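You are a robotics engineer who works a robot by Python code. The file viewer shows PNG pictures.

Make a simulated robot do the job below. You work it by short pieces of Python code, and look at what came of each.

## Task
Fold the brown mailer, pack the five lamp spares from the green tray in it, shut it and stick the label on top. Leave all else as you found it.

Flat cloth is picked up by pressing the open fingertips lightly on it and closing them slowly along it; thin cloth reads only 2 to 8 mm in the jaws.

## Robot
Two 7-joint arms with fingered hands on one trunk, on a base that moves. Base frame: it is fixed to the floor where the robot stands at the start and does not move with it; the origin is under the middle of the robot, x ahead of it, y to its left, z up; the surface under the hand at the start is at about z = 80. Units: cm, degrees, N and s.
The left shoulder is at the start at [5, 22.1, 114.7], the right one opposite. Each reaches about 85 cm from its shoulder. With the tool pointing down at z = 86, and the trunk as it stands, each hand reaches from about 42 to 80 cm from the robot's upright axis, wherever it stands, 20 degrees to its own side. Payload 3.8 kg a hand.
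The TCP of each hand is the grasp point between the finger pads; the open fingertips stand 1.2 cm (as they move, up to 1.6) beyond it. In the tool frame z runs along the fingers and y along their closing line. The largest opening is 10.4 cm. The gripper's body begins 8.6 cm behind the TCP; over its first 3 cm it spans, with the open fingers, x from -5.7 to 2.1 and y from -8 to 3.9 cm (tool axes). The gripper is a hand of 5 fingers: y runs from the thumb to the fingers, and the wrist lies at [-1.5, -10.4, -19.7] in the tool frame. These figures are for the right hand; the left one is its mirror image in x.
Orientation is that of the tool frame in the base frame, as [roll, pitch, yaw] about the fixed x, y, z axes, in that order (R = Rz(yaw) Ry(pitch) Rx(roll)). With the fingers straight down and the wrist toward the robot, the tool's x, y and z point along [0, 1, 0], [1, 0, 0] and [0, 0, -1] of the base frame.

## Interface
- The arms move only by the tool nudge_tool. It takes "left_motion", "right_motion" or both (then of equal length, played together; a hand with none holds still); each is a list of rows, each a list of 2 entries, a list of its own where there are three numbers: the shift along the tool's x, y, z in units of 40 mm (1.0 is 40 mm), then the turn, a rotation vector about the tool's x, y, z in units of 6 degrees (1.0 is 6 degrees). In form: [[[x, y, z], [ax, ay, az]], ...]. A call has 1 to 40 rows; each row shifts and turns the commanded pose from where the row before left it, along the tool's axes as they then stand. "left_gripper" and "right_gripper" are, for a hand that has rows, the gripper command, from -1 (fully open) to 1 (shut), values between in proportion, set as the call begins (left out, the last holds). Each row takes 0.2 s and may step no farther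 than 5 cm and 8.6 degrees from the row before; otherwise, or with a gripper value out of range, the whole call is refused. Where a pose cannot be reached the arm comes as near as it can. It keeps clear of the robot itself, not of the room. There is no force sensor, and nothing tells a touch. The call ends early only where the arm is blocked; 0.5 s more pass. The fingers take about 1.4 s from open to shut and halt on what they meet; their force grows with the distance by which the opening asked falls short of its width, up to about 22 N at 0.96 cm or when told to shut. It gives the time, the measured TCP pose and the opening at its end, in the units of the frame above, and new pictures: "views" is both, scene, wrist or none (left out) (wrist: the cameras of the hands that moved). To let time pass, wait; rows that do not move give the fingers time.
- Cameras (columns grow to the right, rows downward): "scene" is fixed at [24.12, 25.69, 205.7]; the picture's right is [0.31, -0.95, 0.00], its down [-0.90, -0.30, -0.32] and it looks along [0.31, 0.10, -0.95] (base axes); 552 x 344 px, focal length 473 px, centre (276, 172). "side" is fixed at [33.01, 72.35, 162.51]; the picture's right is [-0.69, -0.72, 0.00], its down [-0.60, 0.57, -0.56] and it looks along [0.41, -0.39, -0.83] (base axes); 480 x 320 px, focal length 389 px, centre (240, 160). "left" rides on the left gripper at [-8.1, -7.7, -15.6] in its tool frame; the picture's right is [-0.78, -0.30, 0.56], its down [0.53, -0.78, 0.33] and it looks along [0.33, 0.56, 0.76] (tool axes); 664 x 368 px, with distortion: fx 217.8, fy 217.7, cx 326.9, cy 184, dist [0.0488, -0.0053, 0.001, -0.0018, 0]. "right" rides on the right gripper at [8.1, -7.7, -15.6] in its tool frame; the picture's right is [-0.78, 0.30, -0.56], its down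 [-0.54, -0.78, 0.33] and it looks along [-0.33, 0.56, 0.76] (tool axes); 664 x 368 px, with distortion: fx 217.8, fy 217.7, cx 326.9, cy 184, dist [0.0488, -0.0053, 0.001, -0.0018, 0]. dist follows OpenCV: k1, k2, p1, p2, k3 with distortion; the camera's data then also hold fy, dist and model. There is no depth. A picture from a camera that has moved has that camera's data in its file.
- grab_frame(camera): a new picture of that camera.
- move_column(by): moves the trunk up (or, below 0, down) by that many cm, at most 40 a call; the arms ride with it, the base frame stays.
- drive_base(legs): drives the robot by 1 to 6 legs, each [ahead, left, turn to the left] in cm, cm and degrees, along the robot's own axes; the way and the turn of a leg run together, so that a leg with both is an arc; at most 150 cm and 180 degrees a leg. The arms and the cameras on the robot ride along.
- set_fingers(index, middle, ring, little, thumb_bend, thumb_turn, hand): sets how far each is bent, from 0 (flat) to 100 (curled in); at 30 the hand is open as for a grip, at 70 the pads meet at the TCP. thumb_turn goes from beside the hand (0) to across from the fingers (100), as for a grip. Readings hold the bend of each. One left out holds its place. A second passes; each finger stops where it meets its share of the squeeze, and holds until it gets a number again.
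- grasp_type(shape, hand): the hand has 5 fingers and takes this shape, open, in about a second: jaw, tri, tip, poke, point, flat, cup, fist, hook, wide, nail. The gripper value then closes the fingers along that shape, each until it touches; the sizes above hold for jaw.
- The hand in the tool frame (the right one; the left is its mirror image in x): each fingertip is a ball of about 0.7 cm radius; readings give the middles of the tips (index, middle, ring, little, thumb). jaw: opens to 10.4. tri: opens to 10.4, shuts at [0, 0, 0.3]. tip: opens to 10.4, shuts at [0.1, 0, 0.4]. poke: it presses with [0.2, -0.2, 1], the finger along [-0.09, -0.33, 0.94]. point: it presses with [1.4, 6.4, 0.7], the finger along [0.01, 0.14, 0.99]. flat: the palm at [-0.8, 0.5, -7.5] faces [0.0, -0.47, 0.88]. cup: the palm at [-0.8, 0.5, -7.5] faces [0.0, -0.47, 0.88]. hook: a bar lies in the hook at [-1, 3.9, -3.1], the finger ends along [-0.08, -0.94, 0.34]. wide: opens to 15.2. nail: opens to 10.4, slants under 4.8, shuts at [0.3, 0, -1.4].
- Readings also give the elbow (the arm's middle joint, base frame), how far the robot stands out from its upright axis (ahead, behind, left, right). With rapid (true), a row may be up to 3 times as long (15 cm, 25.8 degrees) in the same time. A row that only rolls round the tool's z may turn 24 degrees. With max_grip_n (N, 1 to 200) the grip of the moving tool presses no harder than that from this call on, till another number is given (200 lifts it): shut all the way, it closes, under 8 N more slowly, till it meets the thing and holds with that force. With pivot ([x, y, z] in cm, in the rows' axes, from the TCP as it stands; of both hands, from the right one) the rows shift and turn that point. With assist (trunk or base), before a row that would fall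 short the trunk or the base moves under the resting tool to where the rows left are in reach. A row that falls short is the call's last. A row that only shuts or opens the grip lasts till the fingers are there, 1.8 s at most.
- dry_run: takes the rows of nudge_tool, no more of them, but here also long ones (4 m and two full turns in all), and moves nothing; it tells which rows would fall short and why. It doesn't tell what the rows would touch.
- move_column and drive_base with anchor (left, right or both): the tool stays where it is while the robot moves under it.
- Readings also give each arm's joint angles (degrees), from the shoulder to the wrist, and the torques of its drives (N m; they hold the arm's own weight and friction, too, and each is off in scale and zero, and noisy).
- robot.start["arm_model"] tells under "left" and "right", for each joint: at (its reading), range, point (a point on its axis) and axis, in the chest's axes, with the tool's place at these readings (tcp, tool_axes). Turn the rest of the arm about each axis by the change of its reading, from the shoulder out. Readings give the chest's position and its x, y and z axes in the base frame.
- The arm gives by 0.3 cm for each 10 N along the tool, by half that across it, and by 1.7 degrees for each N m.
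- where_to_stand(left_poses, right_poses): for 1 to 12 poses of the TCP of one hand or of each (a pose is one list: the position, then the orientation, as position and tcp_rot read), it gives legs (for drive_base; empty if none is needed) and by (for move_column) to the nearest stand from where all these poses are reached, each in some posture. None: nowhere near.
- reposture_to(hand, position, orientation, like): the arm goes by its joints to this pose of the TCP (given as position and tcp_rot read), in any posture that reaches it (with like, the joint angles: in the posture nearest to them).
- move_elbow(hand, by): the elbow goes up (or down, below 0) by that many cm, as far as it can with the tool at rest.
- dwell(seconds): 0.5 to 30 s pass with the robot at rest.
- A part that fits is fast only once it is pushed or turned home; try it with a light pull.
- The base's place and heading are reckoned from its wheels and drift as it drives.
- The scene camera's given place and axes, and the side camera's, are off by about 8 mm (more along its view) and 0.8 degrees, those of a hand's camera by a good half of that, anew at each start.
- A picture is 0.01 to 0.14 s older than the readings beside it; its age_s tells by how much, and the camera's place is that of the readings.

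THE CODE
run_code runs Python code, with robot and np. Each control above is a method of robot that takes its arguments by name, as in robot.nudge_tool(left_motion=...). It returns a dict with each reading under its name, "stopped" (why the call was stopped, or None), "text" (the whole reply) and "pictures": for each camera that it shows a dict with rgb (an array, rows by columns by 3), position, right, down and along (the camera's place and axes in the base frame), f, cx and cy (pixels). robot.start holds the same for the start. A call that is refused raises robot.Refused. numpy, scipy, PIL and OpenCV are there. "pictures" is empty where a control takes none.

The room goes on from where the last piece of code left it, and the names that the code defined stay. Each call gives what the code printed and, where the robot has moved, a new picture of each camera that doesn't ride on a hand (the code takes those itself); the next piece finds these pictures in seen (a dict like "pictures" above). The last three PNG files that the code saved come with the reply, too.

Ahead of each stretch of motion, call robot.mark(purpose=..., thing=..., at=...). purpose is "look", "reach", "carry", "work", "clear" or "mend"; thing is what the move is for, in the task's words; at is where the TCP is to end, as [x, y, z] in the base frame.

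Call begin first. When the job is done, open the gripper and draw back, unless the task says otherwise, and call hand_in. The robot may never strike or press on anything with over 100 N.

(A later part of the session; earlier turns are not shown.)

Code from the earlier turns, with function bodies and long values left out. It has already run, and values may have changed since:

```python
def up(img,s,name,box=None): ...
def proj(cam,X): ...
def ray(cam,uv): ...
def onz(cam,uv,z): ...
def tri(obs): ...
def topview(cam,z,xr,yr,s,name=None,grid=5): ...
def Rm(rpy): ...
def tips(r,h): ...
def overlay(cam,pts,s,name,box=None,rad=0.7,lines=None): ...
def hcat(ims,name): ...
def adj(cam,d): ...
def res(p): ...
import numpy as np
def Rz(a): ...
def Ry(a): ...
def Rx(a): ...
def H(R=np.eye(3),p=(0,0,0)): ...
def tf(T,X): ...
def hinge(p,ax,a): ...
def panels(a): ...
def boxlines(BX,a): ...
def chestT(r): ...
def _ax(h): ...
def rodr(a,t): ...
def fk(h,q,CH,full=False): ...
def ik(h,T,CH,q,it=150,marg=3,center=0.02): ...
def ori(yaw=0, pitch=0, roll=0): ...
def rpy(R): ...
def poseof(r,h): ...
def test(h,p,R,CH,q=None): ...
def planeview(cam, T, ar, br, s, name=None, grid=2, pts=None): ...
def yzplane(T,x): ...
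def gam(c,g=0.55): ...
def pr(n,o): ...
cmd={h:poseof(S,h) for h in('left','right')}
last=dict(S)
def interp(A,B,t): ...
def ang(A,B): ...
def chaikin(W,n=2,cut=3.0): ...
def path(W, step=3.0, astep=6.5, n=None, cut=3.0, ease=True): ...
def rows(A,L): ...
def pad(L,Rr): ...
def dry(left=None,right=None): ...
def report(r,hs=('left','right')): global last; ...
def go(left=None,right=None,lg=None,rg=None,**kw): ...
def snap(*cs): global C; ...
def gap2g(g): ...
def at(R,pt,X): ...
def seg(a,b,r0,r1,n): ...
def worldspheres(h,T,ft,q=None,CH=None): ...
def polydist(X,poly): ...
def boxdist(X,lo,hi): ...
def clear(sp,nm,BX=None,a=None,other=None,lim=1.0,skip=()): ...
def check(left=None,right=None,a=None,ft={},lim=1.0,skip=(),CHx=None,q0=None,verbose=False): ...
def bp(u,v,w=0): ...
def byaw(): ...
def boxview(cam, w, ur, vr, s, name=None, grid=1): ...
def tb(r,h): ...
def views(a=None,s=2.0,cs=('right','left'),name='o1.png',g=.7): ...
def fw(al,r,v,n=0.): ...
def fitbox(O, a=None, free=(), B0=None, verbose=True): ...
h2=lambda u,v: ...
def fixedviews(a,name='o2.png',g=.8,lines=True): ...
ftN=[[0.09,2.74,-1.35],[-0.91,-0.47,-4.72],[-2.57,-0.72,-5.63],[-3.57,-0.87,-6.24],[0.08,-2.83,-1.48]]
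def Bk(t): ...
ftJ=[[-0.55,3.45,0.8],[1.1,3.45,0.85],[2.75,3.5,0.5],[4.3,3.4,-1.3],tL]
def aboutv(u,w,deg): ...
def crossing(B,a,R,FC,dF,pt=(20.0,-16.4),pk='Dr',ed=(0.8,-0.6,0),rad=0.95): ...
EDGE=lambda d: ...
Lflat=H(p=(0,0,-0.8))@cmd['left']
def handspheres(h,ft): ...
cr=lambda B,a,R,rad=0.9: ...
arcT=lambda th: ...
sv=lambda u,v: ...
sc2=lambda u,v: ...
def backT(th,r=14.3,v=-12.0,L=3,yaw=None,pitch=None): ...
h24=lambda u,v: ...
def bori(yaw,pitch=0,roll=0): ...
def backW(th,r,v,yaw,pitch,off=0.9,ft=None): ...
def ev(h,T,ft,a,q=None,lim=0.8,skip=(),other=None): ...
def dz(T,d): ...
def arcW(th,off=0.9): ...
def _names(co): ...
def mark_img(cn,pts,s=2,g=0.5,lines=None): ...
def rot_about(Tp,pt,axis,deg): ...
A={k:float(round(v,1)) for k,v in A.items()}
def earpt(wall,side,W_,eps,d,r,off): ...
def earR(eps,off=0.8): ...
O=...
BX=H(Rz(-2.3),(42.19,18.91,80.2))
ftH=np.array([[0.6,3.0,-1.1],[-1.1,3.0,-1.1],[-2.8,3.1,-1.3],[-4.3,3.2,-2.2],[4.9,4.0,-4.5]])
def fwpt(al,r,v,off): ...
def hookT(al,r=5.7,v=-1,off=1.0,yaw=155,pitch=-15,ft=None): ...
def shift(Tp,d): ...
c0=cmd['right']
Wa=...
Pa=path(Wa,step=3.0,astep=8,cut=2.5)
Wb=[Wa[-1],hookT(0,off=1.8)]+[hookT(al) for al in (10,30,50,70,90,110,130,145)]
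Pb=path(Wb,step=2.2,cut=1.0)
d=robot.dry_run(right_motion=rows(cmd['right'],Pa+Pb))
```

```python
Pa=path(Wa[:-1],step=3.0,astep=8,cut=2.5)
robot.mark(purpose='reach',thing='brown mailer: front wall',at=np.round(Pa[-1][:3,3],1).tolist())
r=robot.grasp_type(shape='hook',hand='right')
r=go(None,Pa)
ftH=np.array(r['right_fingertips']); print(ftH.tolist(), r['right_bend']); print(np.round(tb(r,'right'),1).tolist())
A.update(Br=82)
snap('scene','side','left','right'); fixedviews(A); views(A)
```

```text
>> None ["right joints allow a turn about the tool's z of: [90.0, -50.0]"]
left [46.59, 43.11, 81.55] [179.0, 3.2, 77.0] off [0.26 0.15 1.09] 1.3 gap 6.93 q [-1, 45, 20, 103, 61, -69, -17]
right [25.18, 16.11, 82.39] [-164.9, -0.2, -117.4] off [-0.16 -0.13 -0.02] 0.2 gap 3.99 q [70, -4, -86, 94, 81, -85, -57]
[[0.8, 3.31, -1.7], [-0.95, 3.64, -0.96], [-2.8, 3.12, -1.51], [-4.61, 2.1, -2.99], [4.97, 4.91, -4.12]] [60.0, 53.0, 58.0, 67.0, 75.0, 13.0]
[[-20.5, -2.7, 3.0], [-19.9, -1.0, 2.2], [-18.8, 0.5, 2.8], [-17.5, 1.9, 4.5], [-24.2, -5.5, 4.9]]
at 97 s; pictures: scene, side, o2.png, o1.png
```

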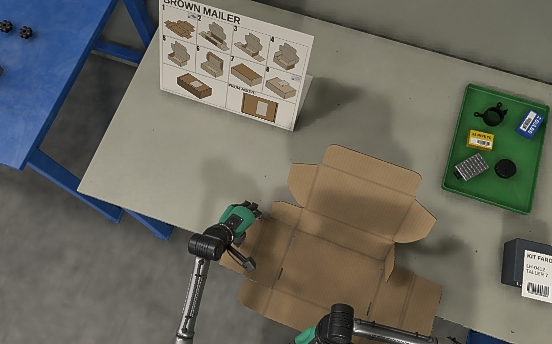

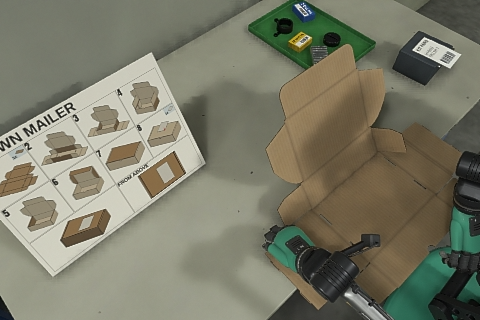

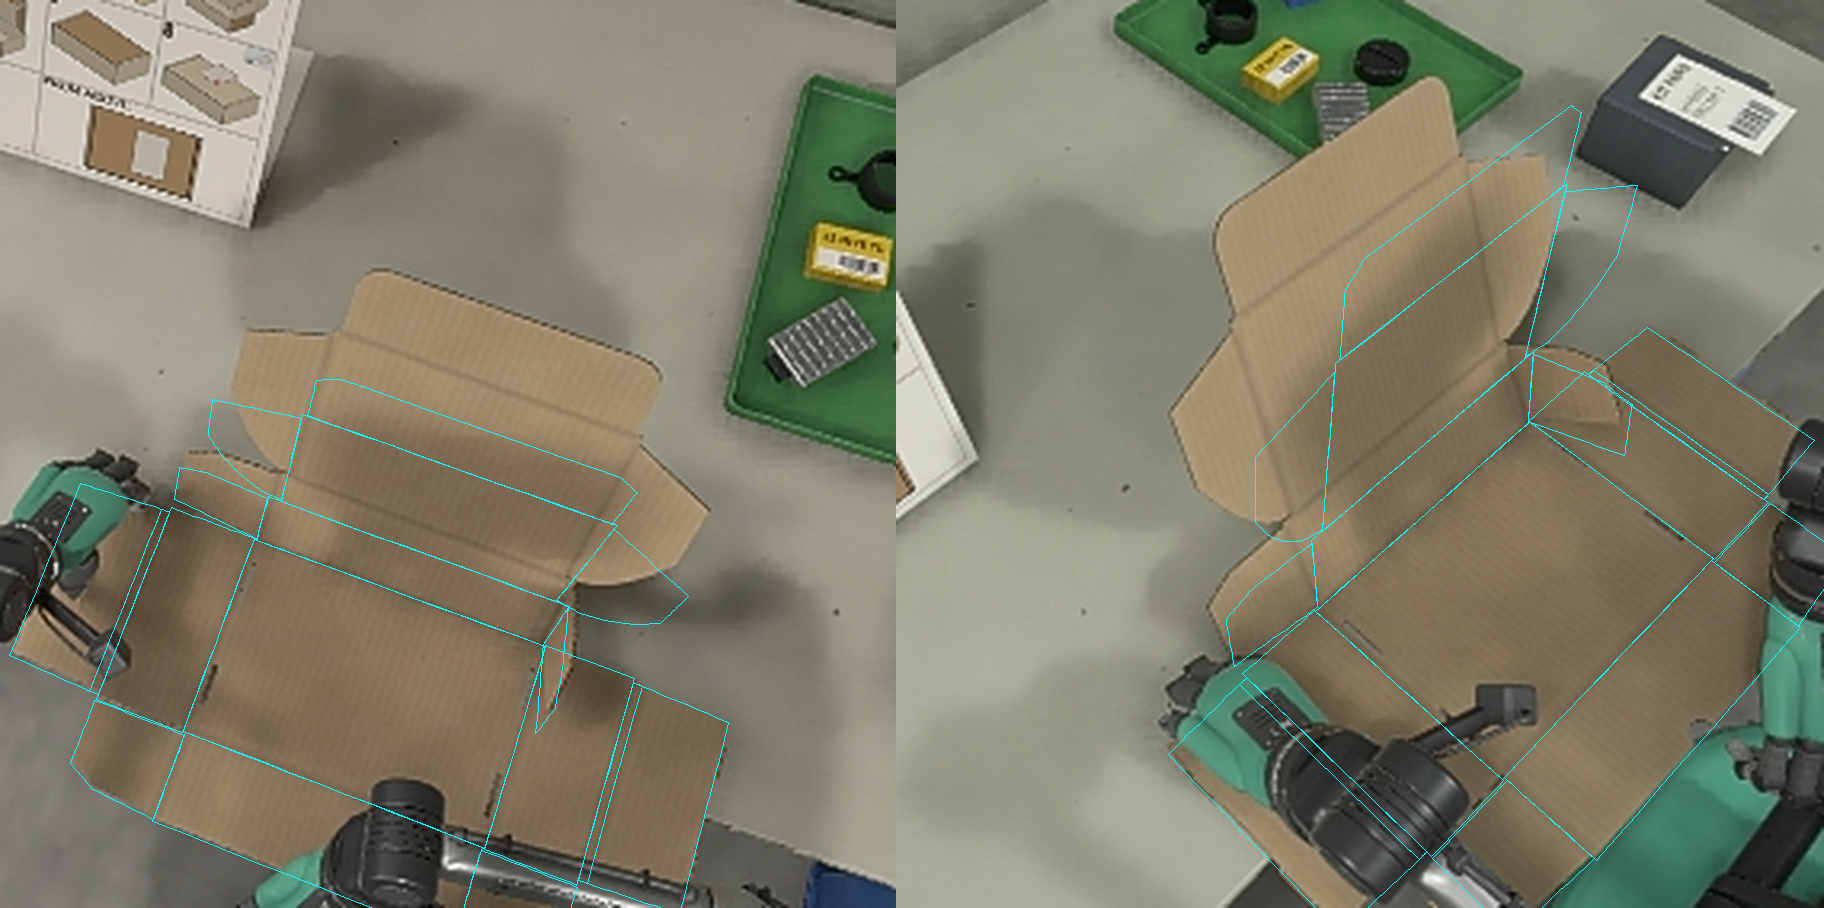

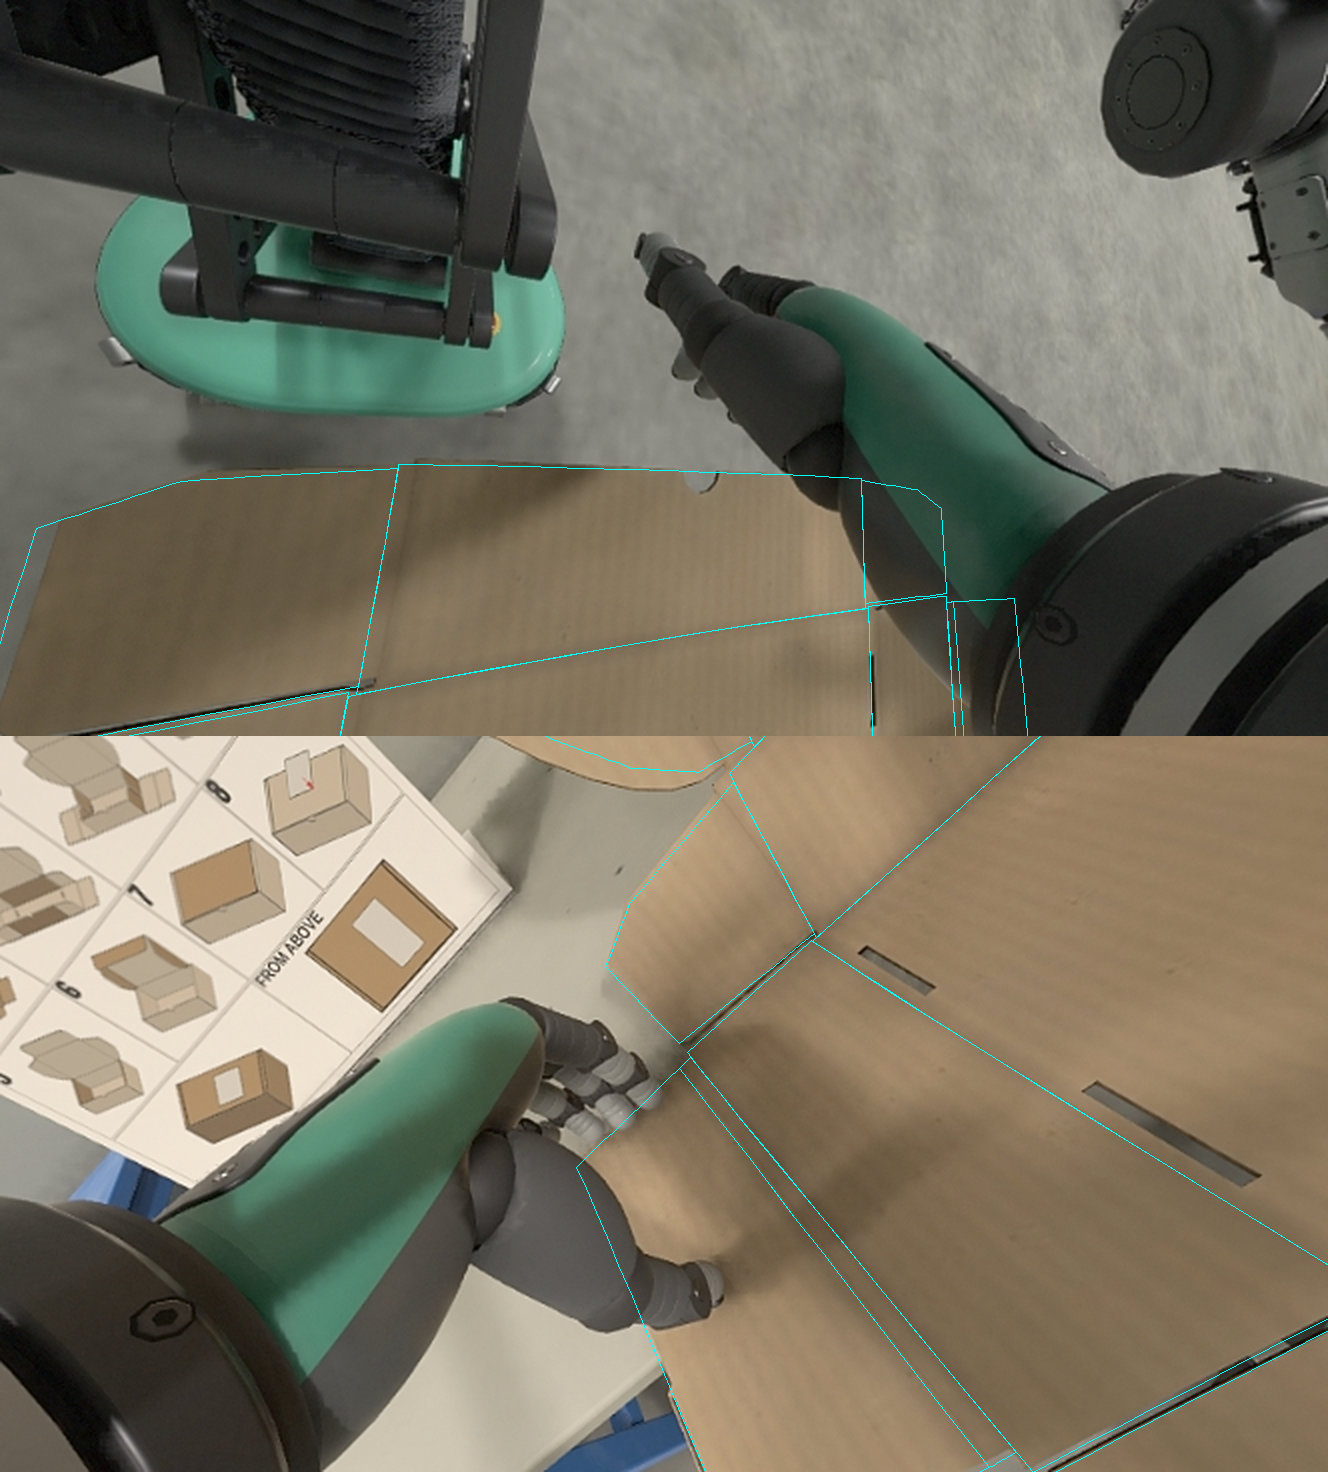

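```python
A.update(B=54,L=7.5,Br=72)
def hookA(al,rl=5.9,v=1.5,off=0.85,yaw=160,pitch=-15):
    Tq=at(bori(yaw,pitch),ftH[3],bp(*fwpt(al,rl,v,0)))
    t=np.radians(al); n=np.array([-np.sin(t),0,-np.cos(t)])
    X=tf(np.linalg.inv(BX),tf(Tq,ftH[:4])); o=(X-np.array([-8.45,0,0]))@n
    return shift(Tq,n*(off-o.min()))
q=np.array(last['right_joint angles'])
for al in (0,20,45,70,90,110,125,140):
    Tq=hookA(al,rl=np.interp(al,[0,90,140],[5.7,6.0,6.9])); print(al,np.round(tf(np.linalg.inv(BX),tf(Tq,ftH[:4])),1).tolist()); q=ev('right',Tq,ftH,dict(A,F=al),q,lim=0.8)
```

```text
0 [[-16.8, -3.3, -2.4], [-16.3, -1.6, -3.2], [-15.3, 0.0, -2.5], [-14.1, 1.5, -0.8]]
  e0.0 [68, -4, -89, 84, 81, -83, -72] F/little -0.5; F/little_tip 0.1; F/ring 0.6
20 [[-16.8, -3.3, -0.4], [-16.3, -1.6, -1.2], [-15.3, 0.0, -0.5], [-14.2, 1.5, 1.2]]
  e0.0 [70, -3, -88, 86, 82, -84, -70] F/little -0.6; F/little_tip 0.1
45 [[-15.8, -3.3, 2.0], [-15.3, -1.6, 1.2], [-14.4, 0.0, 1.8], [-13.2, 1.5, 3.5]]
  e0.0 [72, -3, -86, 86, 85, -86, -70] F/little_tip 0.1; F/little 0.2
70 [[-13.9, -3.3, 3.7], [-13.4, -1.6, 2.9], [-12.5, 0.0, 3.6], [-11.3, 1.5, 5.3]]
  e0.0 [75, -4, -84, 84, 87, -88, -72] F/little_tip 0.1; F/little 0.5
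90 [[-11.9, -3.3, 4.4], [-11.5, -1.6, 3.6], [-10.5, 0.0, 4.3], [-9.3, 1.5, 6.0]]
  e0.0 [76, -4, -83, 80, 88, -89, -75] F/little_tip 0.1; F/little 0.6
110 [[-9.7, -3.3, 4.7], [-9.2, -1.6, 3.9], [-8.3, 0.0, 4.6], [-7.1, 1.5, 6.3]]
  e0.0 [77, -5, -82, 75, 89, -89, -79] F/little_tip 0.1; F/little 0.5; F/ring_tip 0.6
125 [[-8.0, -3.3, 4.4], [-7.5, -1.6, 3.6], [-6.5, 0.0, 4.2], [-5.3, 1.5, 5.9]]
  e0.0 [78, -6, -82, 71, 90, -89, -82] F/ring_tip 0.1; F/little_tip 0.1; F/little 0.5; F/middle_tip 0.5; F/ring 0.8
140 [[-6.7, -3.3, 3.9], [-6.2, -1.6, 3.1], [-5.2, 0.0, 3.8], [-4.1, 1.5, 5.5]]
  e0.0 [79, -7, -83, 68, 90, -89, -85] F/ring_tip 0.1; F/middle_tip 0.2; F/little_tip 0.6; F/ring 0.7
at 97 s; pictures: none, as the robot has not moved
```

```python
def hk(al,off=0.85): return hookA(al,rl=np.interp(al,[0,90,140],[6.0,6.0,6.9]),v=3.5,off=off,yaw=np.interp(al,[0,140],[162,155]),pitch=np.interp(al,[0,50],[-20,-15]))
W=[cmd['right'],shift(hk(0),(-3.2,0,-0.7)),hk(0,1.5)]+[hk(al) for al in (8,25,45,65,85,105,120,135)]
P1=path(W,step=1.9,cut=1.0)
P2=path([P1[-1]]+[hk(al) for al in (120,105,92,80,70,60)],step=0.9,cut=0.5)
print(len(P1),len(P2))
d=robot.dry_run(right_motion=rows(cmd['right'],P1+P2)); print(d['text'][:200])
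robot.mark(purpose='work',thing='brown mailer: front wall',at=np.round(P1[-1][:3,3],1).tolist())
r=go(None,P1)
print(np.round(tb(r,'right'),1).tolist())
snap('scene','side','left','right'); fixedviews(dict(A,F=135),name='o3.png')
r=go(None,P2)
A.update(F=78)
snap('scene','side','left','right'); fixedviews(A); views(A)
```

```text
14 11
every row is in reach
right fingertips at the last pose, as now bent (base frame): [[27.1, 18.3, 83.4], [27.7, 20.0, 82.6], [28.8, 21.5, 83.2], [30.0, 22.9, 84.9], [23.5, 15.3, 85.4]]
>> None ["right joints allow a turn about the tool's z of: [160.0, -30.0]"]
left [46.59, 43.06, 81.52] [179.3, 3.3, 77.4] off [0.26 0.1  1.06] 1.0 gap 6.84 q [-1, 45, 20, 103, 61, -69, -17]
right [38.05, 17.15, 83.37] [-164.9, 0.5, -115.6] off [-0.25 -0.05 -0.1 ] 1.5 gap 3.98 q [80, -9, -86, 67, 93, -85, -80]
[[-7.7, -1.2, 3.9], [-7.2, 0.4, 3.2], [-6.1, 2.0, 3.8], [-4.8, 3.4, 5.7], [-11.4, -4.2, 5.8]]
>> None ["right joints allow a turn about the tool's z of: [150.0, -40.0]"]
left [46.31, 43.04, 81.43] [178.8, 3.4, 76.9] off [-0.02  0.08  0.97] 1.4 gap 6.83 q [-1, 45, 20, 103, 62, -69, -18]
right [30.71, 17.6, 82.6] [-164.7, 0.3, -113.4] off [-0.19  0.05 -0.03] 0.4 gap 4.01 q [79, -7, -89, 81, 91, -82, -70]
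at 103 s; pictures: scene, side, o3.png, o2.png, o1.png
```

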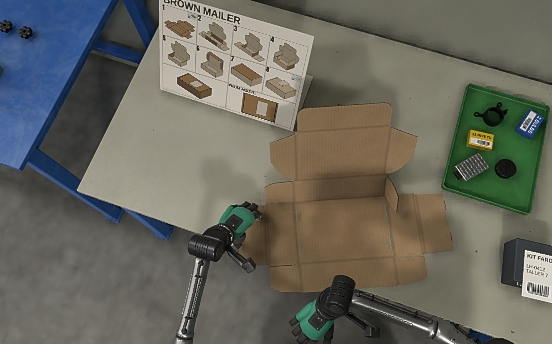

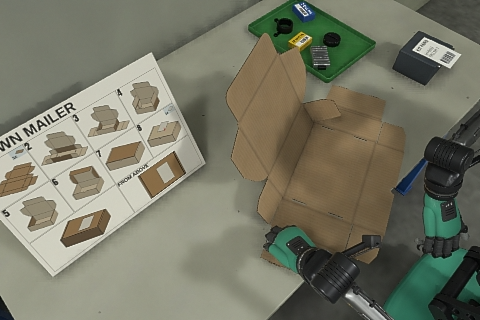

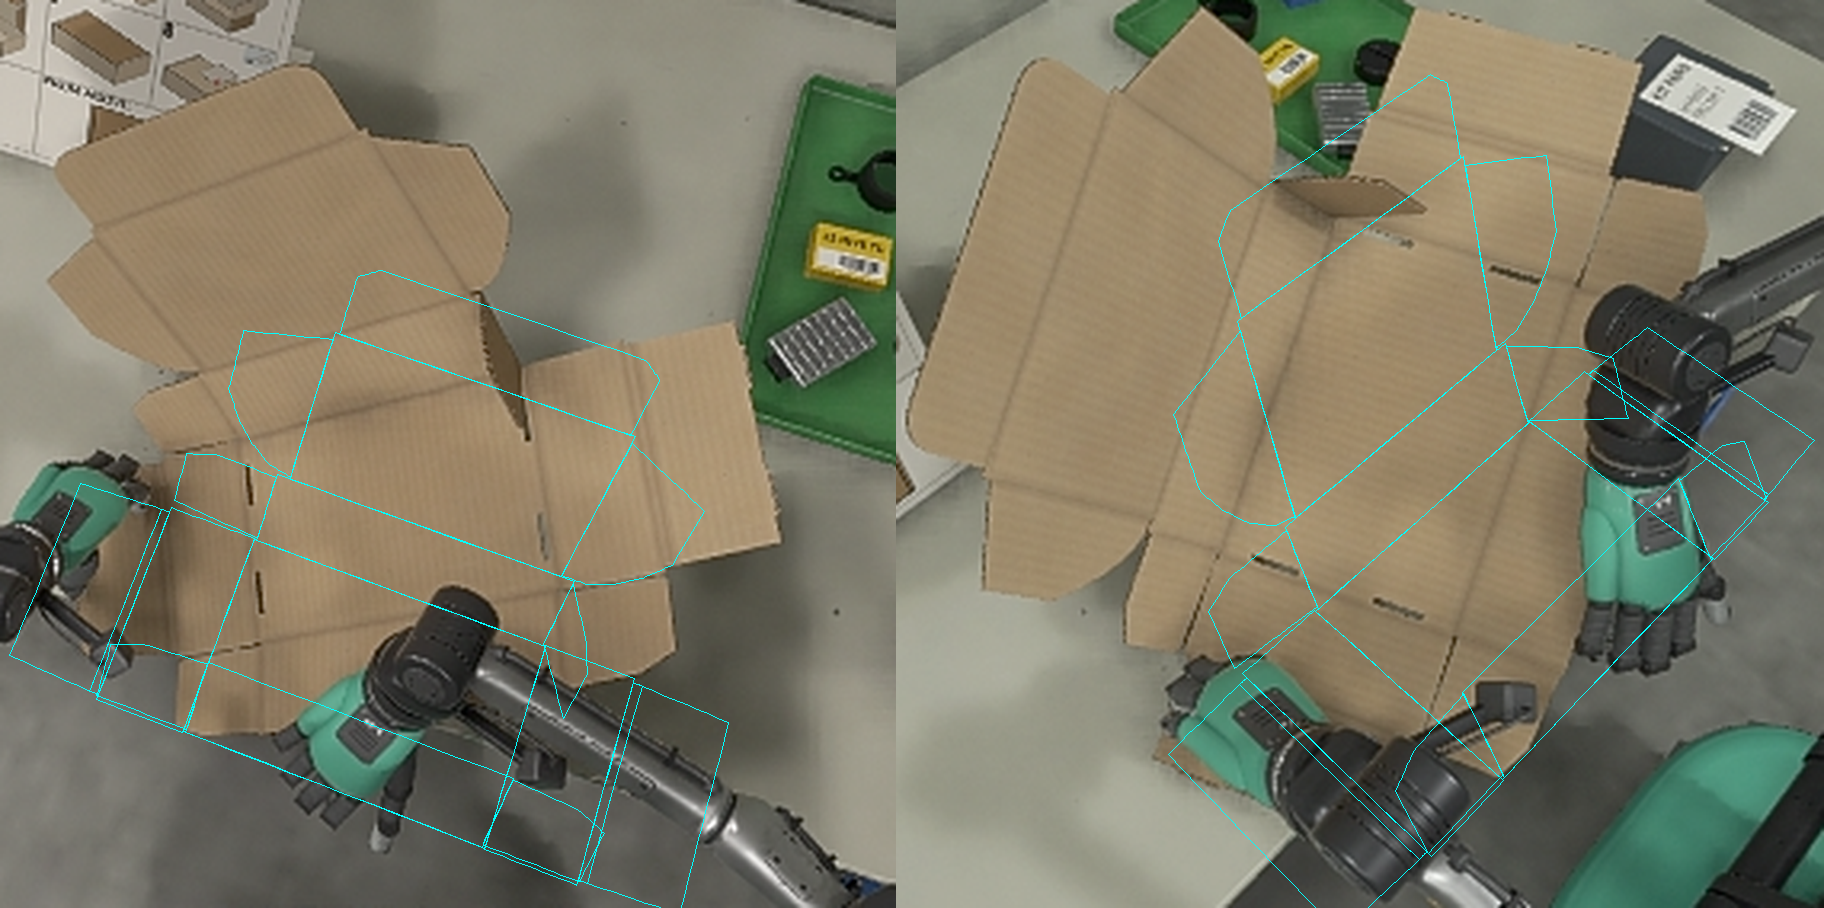

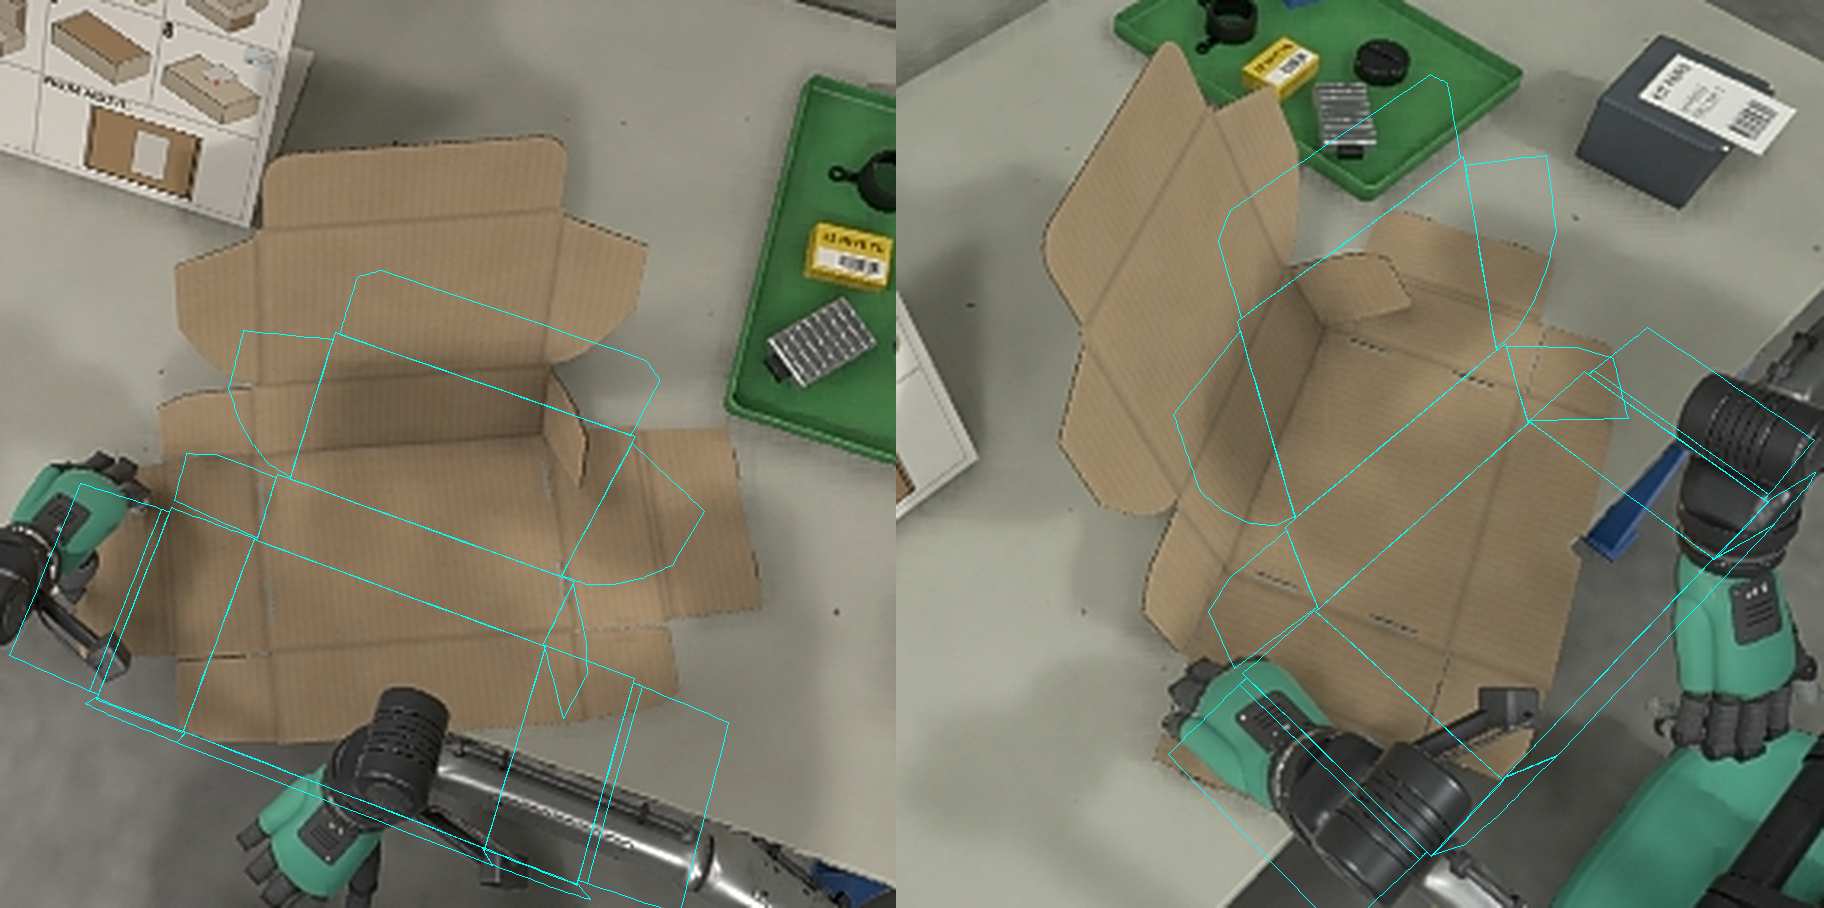

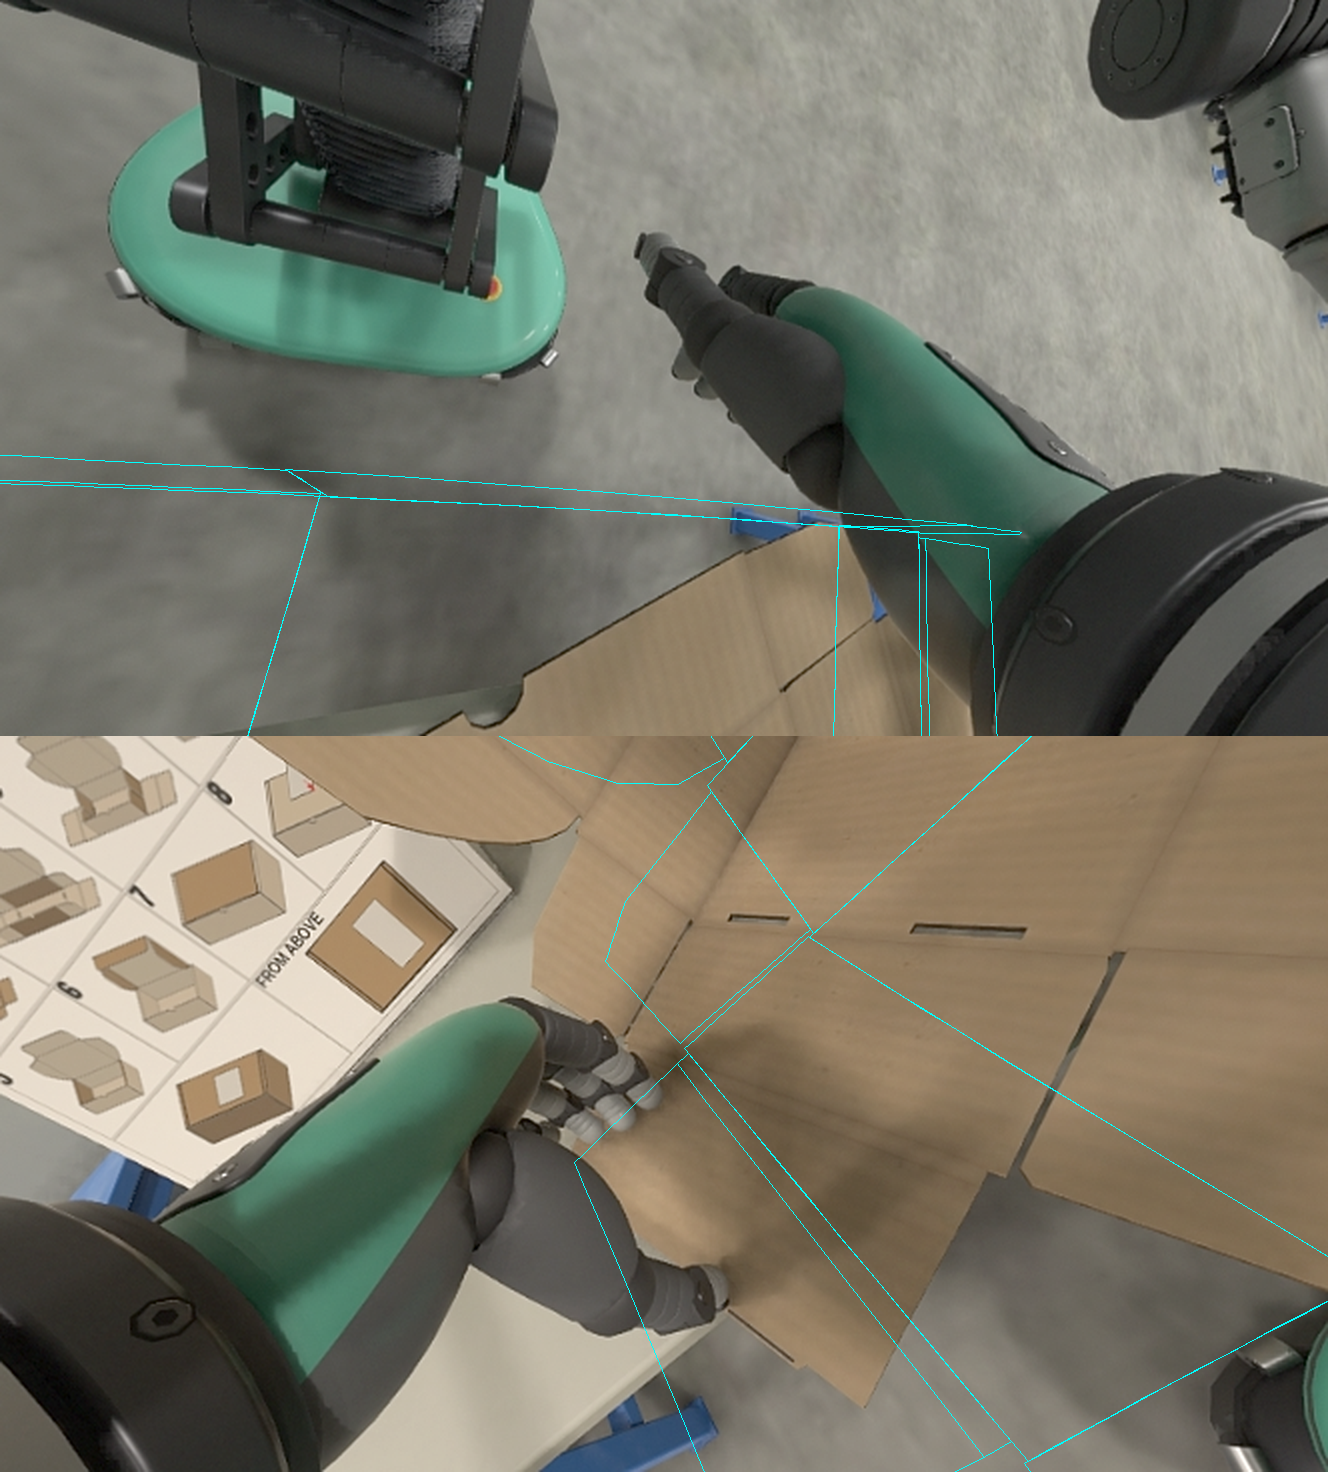

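```python
O=[('left',h2(730,918-736),'base',6.2,12.2),('left',h2(789,920-736),'base',2.7,12.2),('left',h2(912,930-736),'base',-2.7,12.2),('left',h2(1025,933-736),'base',-6.2,12.2),
('left',h2(865,1407-736),'Il',-7.8,28.38),('left',h2(1117,955-736),'base',-8.6,12.65),('left',h2(532,987-736),'Bl',14.05,20.4),('left',h2(579,818-736),'Bl',15.7,12.55),
('right',h2(783,690),'base',-8.6,12.65),('right',h2(745,550),'F',-15.85,12.55),
('scene',sc2(732,428),'Ir',7.8,-28.38),('scene',sc2(760,608),'Ir',-7.8,-28.38),('scene',sc2(678,692),'Fr',-14.05,-20.4),('scene',sc2(647,245),'Dr',29.6,-18.15),('scene',sc2(175,267),'Dl',29.6,18.15),
('side',sv(1272,90),'Dr',29.6,-18.15),('side',sv(1060,437),'Dl',29.6,18.15),('side',sv(1410,306),'Br',8.7,-20.4),('scene',sc2(583,489),'Br',8.7,-20.4),('side',sv(1552,258),'Ir',-7.8,-28.38)]
BX,a=fitbox(O,dict(A,F=0,B=60),free=('B','L','Br','Bl','F','Dr'),B0=H(Rz(20),(50,19,80.2)))
A=dict(A); A.update({k:float(round(v,1)) for k,v in a.items()}); print(A)
fixedviews(A); views(A)
print(np.round(tb(last,'left'),1).tolist())
for v_ in (-28,-12,0,6,12,20,28):
    print(v_, round((41.35-BX[0,3]-BX[0,1]*v_)/BX[0,0],1),end='; ')
```

```text
fit [ 55.06  18.87  22.56  56.58   5.45  77.64 -10.5    3.37  13.36] ('B', 'L', 'Br', 'Bl', 'F', 'Dr') res cm [-0.09 -0.07 -0.06 -0.   -0.06 -0.17 -0.07 -0.1  -0.12 -0.03  0.03 -0.27
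  0.03 -0.13  0.08  0.71 -0.46  0.13 -0.19  0.3  -0.58  0.08  0.03  0.07
  0.12 -0.02 -0.1   0.08 -0.07 -0.07 -0.06 -0.45  0.05  0.27  0.25  0.05
  0.07  0.22  0.14  0.32]
{'B': 56.6, 'L': 5.4, 'Dr': 13.4, 'Dl': -0.8, 'Bl': -10.5, 'Br': 77.6, 'F': 3.4}
[[4.2, 22.8, 1.0], [5.1, 24.2, 0.9], [6.2, 25.4, 1.2], [7.4, 26.7, 2.4], [-2.4, 28.2, 0.8]]
-28 -26.5; -12 -19.8; 0 -14.8; 6 -12.3; 12 -9.9; 20 -6.5; 28 -3.2;
at 103 s; pictures: o2.png, o1.png
```

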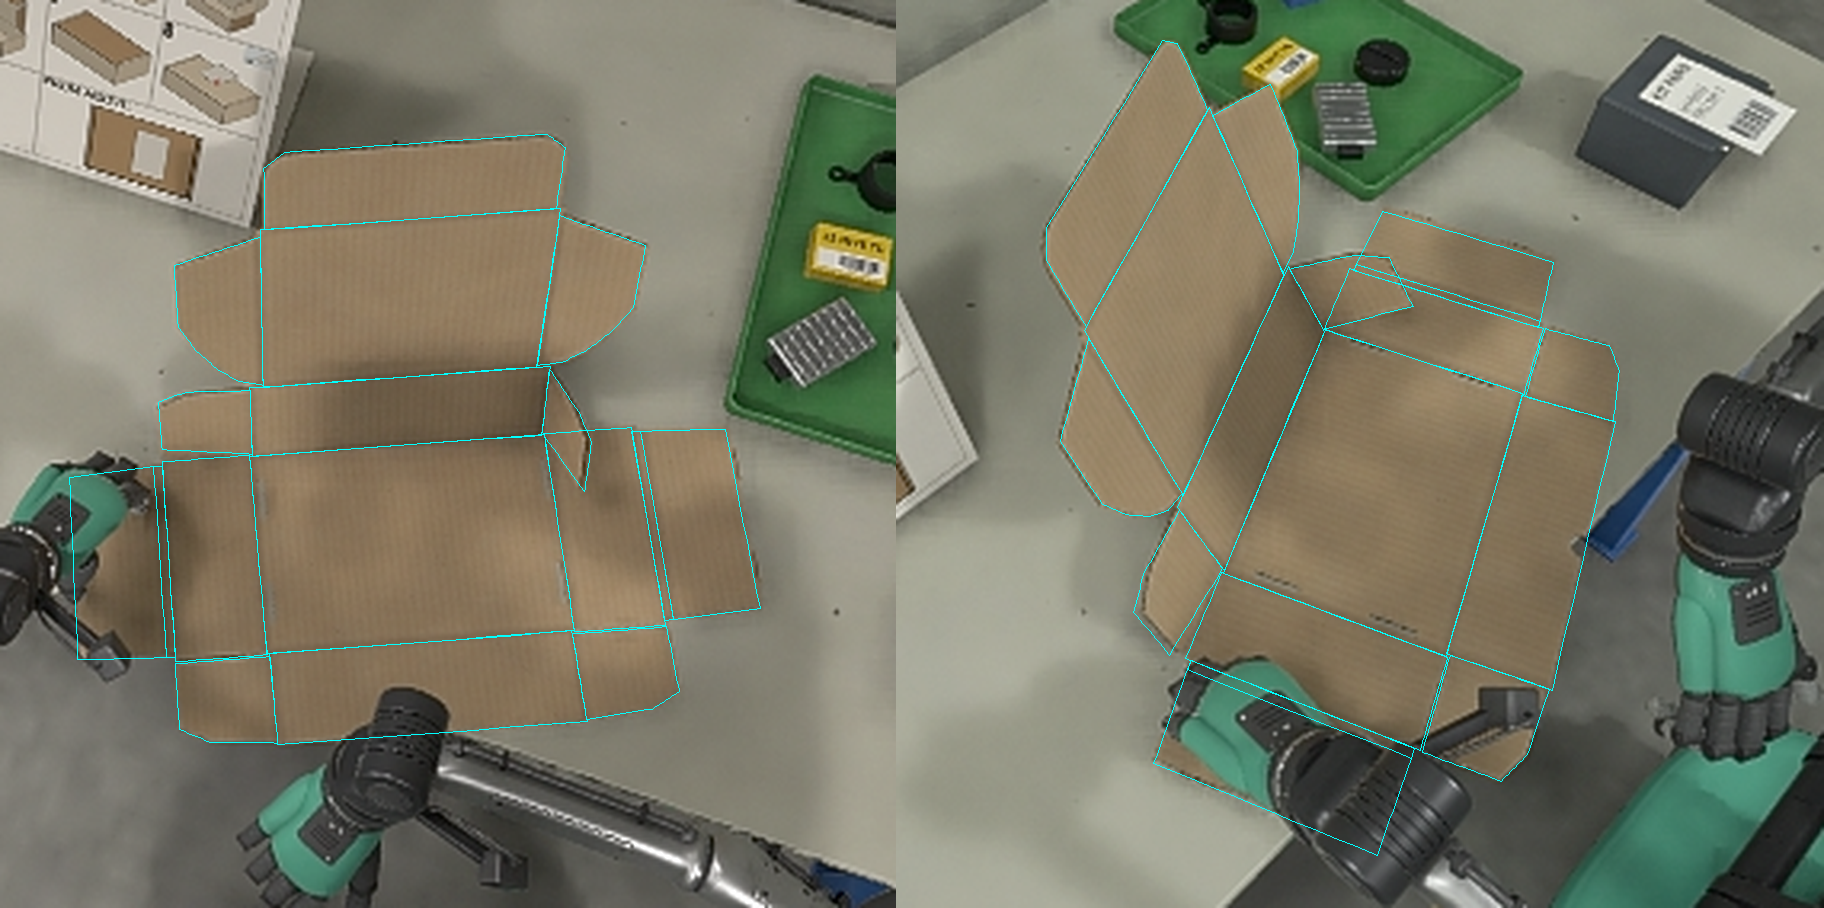

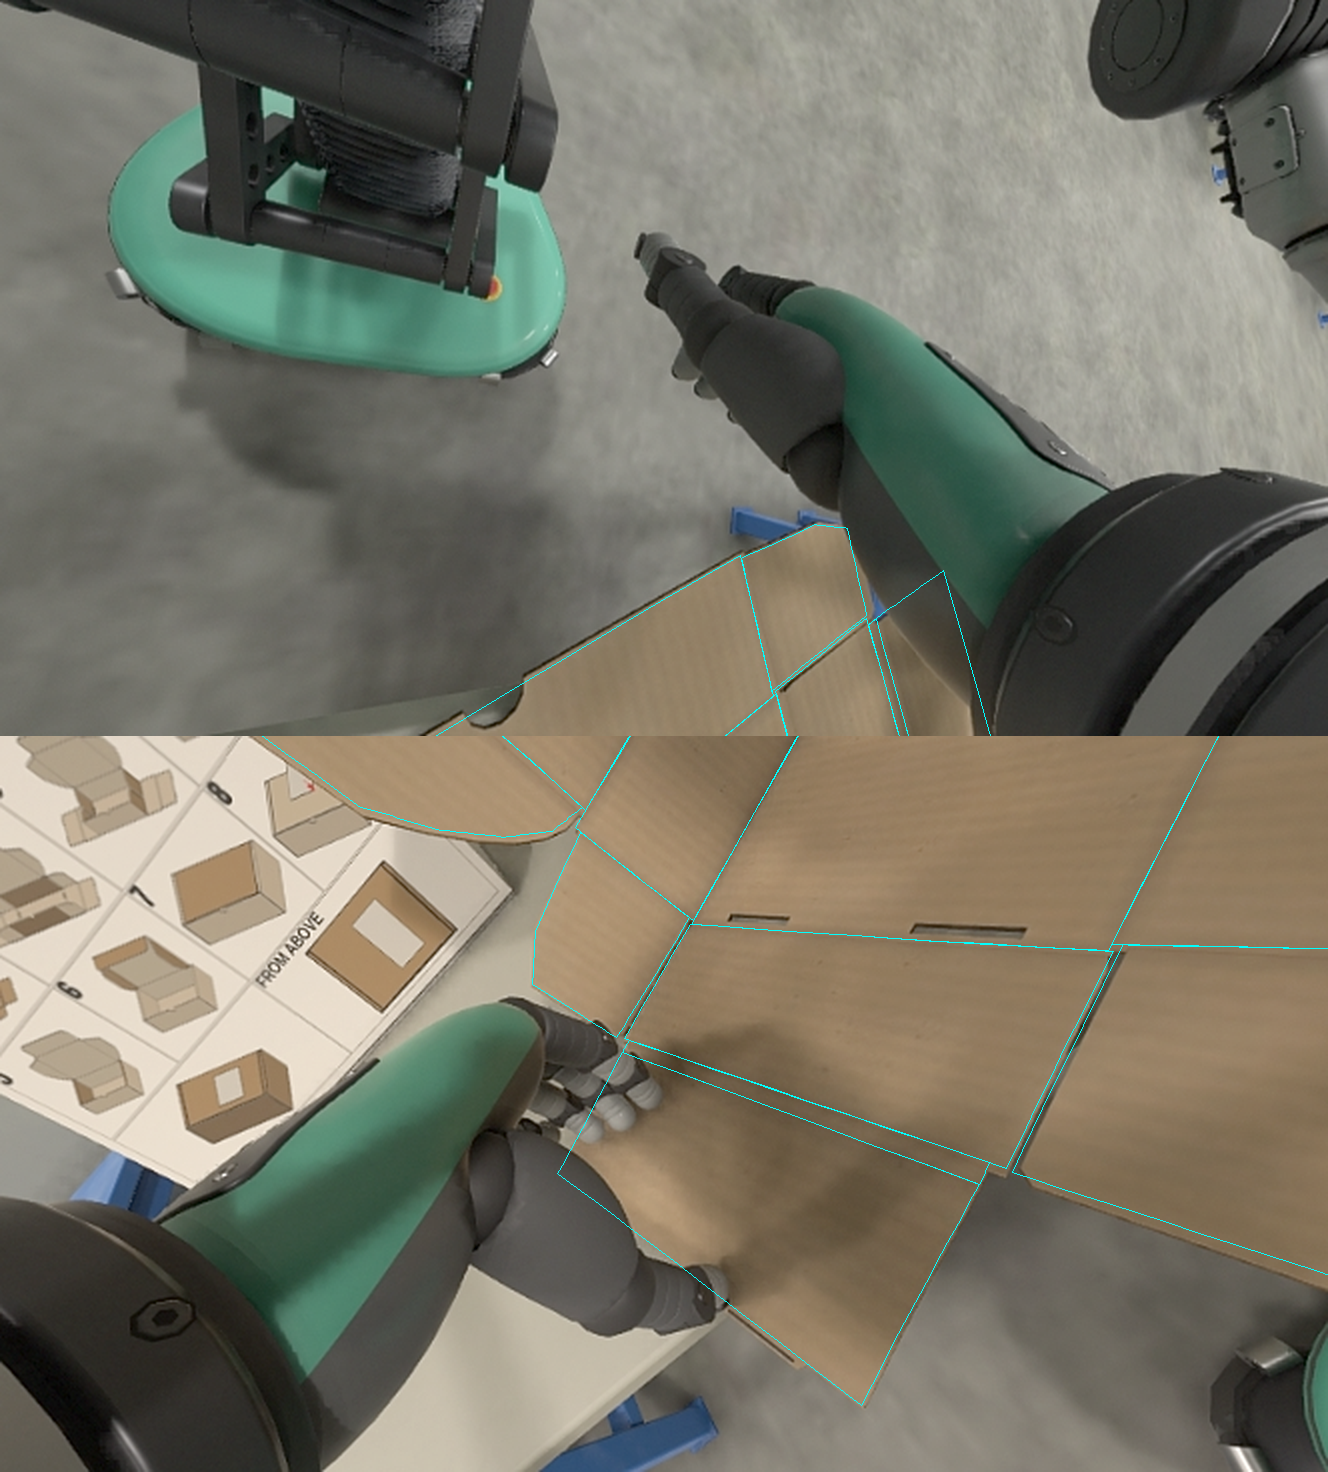

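```python
BX=H(Rz(22.5),(55.05,18.9,80.2)); A.update(F=1,Bl=-7,B=56.5)
print(np.round(ftN,2).tolist(), np.round(ftJ,2).tolist())
mir=lambda f: np.array(f)*np.array([-1,1,1])
ftNL=mir(ftN); ftJ7=mir(np.array(last['left_fingertips']))
Rpin=H(bori(55),bp(-0.5,-3,0)); Rpin[2,3]=Lflat[2,3]
qR=ev('right',Rpin,ftJ7,dict(A,F=108),np.array([55,10,-60,80,60,-70,0.]),lim=2.5,skip=('table',))
def thF(al,r=6.1,v=9.0,off=0.85,yaw=-12,pitch=None):
    pitch=np.interp(al,[0,40,110],[30,25,12]) if pitch is None else pitch
    return at(bori(yaw,pitch),ftNL[4],bp(*fwpt(al,r,v,off)))
oth=worldspheres('right',Rpin,ftJ7,qR,chestT(last))[0]
q=np.array(last['left_joint angles'])
for al in (0,20,45,70,90,108):
    Tq=thF(al); print(al,np.round(tf(np.linalg.inv(BX),tf(Tq,ftNL[[0,1,4]])),1).tolist(),np.round(Tq[:3,3],1)); q=ev('left',Tq,ftNL,dict(A,F=al),q,lim=2.0,other=oth)
```

```text
[[0.09, 2.74, -1.35], [-0.91, -0.47, -4.72], [-2.57, -0.72, -5.63], [-3.57, -0.87, -6.24], [0.08, -2.83, -1.48]] [[-0.55, 3.45, 0.8], [1.1, 3.45, 0.85], [2.75, 3.5, 0.5], [4.3, 3.4, -1.3], [0.0, -3.45, 0.75]]
  e0.0 [68, -6, -59, 49, 67, -62, -37] base/middle_tip 0.1; base/index_tip 0.1; base/thumb_tip 0.2; base/ring_tip 0.5; base/middle 1.0; base/index 1.1; base/thumb 1.1; base/ring 1.4; F/thumb 1.8; base/little_tip 1.8
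0 [[-9.8, 8.0, 1.8], [-13.9, 9.9, 3.1], [-14.6, 9.0, -0.8]] [41.3 22.3 79.5]
Traceback (most recent call last):
  File "code83", line 13, in <module>
    Tq=thF(al); print(al,np.round(tf(np.linalg.inv(BX),tf(Tq,ftNL[[0,1,4]])),1).tolist(),np.round(Tq[:3,3],1)); q=ev('left',Tq,ftNL,dict(A,F=al),q,lim=2.0,other=oth)
                                                                                                                  ~~^^^^^^^^^^^^^^^^^^^^^^^^^^^^^^^^^^^^^^^^^^^^^^^^^
  File "code59", line 10, in ev
    o=clear(sp,nm,BX,a,other,lim=lim,skip=skip)
IndexError: too many indices for array: array is 1-dimensional, but 2 were indexed
at 103 s; pictures: none, as the robot has not moved
```

```python
oth=worldspheres('right',Rpin,ftJ7,qR,chestT(last))
q=np.array(last['left_joint angles'])
for al in (0,20,45,70,90,108):
    Tq=thF(al); print(al,np.round(tf(np.linalg.inv(BX),tf(Tq,ftNL[[0,1,4]])),1).tolist(),np.round(Tq[:3,3],1)); q=ev('left',Tq,ftNL,dict(A,F=al),q,lim=2.0,other=oth)
def thE(eps,Fw=80,d=6.2,r=4.6,off=0.85):
    yaw=np.interp(eps,[0,60,110],[-14,-35,-55])
    return at(bori(yaw,15),ftNL[4],bp(*earpt('F','l',Fw,eps,d,r,off)))
for e_ in (-10,20,50,80,108):
    Tq=thE(e_); print(e_,np.round(tf(np.linalg.inv(BX),tf(Tq,ftNL[[0,1,4]])),1).tolist(),np.round(Tq[:3,3],1)); q=ev('left',Tq,ftNL,dict(A,F=80,Fl=e_),q,lim=2.0,other=oth)
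```

```text
0 [[-9.8, 8.0, 1.8], [-13.9, 9.9, 3.1], [-14.6, 9.0, -0.8]] [41.3 22.3 79.5]
  e0.0 [-29, -8, -1, 135, -17, -31, 10] F/thumb -0.3; F/thumb_tip 0.1; F/ring 0.9; F/index_tip 1.0; table/index_tip 1.1; Fl/ring 1.3; base/index_tip 1.5; F/middle 1.6; F/little 1.6; Fl/little 1.6; table/middle 1.7; F/index 1.8; table/index 1.8; table/ring 1.9
20 [[-9.6, 8.0, 3.7], [-13.7, 9.8, 5.3], [-14.5, 9.0, 1.3]] [41.4 22.3 81.5]
  e0.0 [-27, -6, -2, 139, -16, -40, 10] F/thumb 0.0; F/thumb_tip 0.1; F/ring 1.4; F/little 1.7; Fl/ring 1.7; Fl/little 1.8
45 [[-8.3, 7.9, 5.9], [-12.3, 9.8, 7.6], [-13.4, 9.0, 3.7]] [42.4 22.8 83.7]
  e0.1 [-20, 7, -4, 141, -15, -54, 22] F/thumb_tip 0.1; F/thumb 0.4; F/little 1.5; Fl/little 1.5; F/ring 1.5; Fl/ring 1.9; F/middle_tip 2.0
70 [[-6.2, 7.9, 7.2], [-10.0, 9.7, 9.3], [-11.3, 9.0, 5.4]] [44.2 23.5 85.2]
  e0.0 [-11, 9, -2, 140, -9, -66, 19] F/thumb_tip 0.1; F/thumb 0.8; F/little 1.2; F/ring 1.2; Fl/little 1.3; Fl/ring 1.6; F/middle_tip 1.7; F/middle 1.8
90 [[-4.0, 7.9, 7.5], [-7.7, 9.7, 9.9], [-9.3, 9.0, 6.1]] [46.1 24.3 85.6]
  e0.0 [-3, 11, -1, 136, -4, -74, 17] F/thumb_tip 0.1; F/ring 0.9; F/thumb 1.0; F/little 1.2; Fl/little 1.4; Fl/ring 1.5; F/middle 1.7; F/middle_tip 1.8
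108 [[-2.0, 7.9, 7.1], [-5.6, 9.6, 9.7], [-7.4, 9.0, 6.1]] [47.8 25.  85.4]
  e0.0 [3, 11, 0, 131, -1, -78, 16] F/thumb_tip 0.1; F/ring 0.9; F/thumb 1.1; F/little 1.4; Fl/ring 1.5; Fl/little 1.6; F/middle 1.8; F/middle_tip 2.0
-10 [[-5.9, 17.2, 5.5], [-9.5, 19.1, 7.9], [-11.1, 18.5, 4.2]] [40.8 32.3 83.7]
  e0.0 [-19, 16, 18, 140, 16, -64, 10] Fl/thumb_tip 0.1; Fl/thumb 0.8; Fl/middle_tip 1.3; Fl/middle 1.4; Fl/ring 1.5; Fl/little 1.9
20 [[-2.9, 16.7, 6.1], [-6.2, 19.1, 8.5], [-7.9, 18.7, 4.8]] [43.7 33.3 84.3]
  e0.0 [-14, 23, 20, 133, 27, -63, 4] Fl/thumb_tip 0.1; Fl/thumb 0.9; Fl/ring 1.0; Fl/middle_tip 1.5; Fl/middle 1.5; Fl/little 1.7
50 [[-0.5, 14.3, 6.6], [-3.4, 17.3, 9.0], [-5.1, 17.2, 5.3]] [46.8 32.4 84.8]
  e0.0 [-7, 31, 17, 126, 40, -62, -4] Fl/thumb_tip 0.1; Fl/thumb 0.9; Fl/ring 0.9; Fl/middle 1.4; Fl/middle_tip 1.5; Fl/little 1.9
80 [[0.6, 10.8, 6.9], [-1.7, 14.2, 9.3], [-3.4, 14.5, 5.6]] [49.3 30.  85.1]
  e0.0 [0, 36, 12, 119, 51, -61, -12] Fl/thumb_tip 0.1; Fl/thumb 0.8; Fl/ring 1.2; Fl/middle 1.3; Fl/middle_tip 1.6
108 [[-0.0, 7.0, 6.9], [-1.5, 10.9, 9.3], [-3.2, 11.4, 5.6]] [50.4 26.7 85.1]
  e0.0 [6, 39, 6, 114, 60, -61, -21] Fl/thumb_tip 0.1; Fl/thumb 0.6; Fl/middle 1.4; Fl/ring 1.7; Fl/middle_tip 1.9
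at 103 s; pictures: none, as the robot has not moved
```

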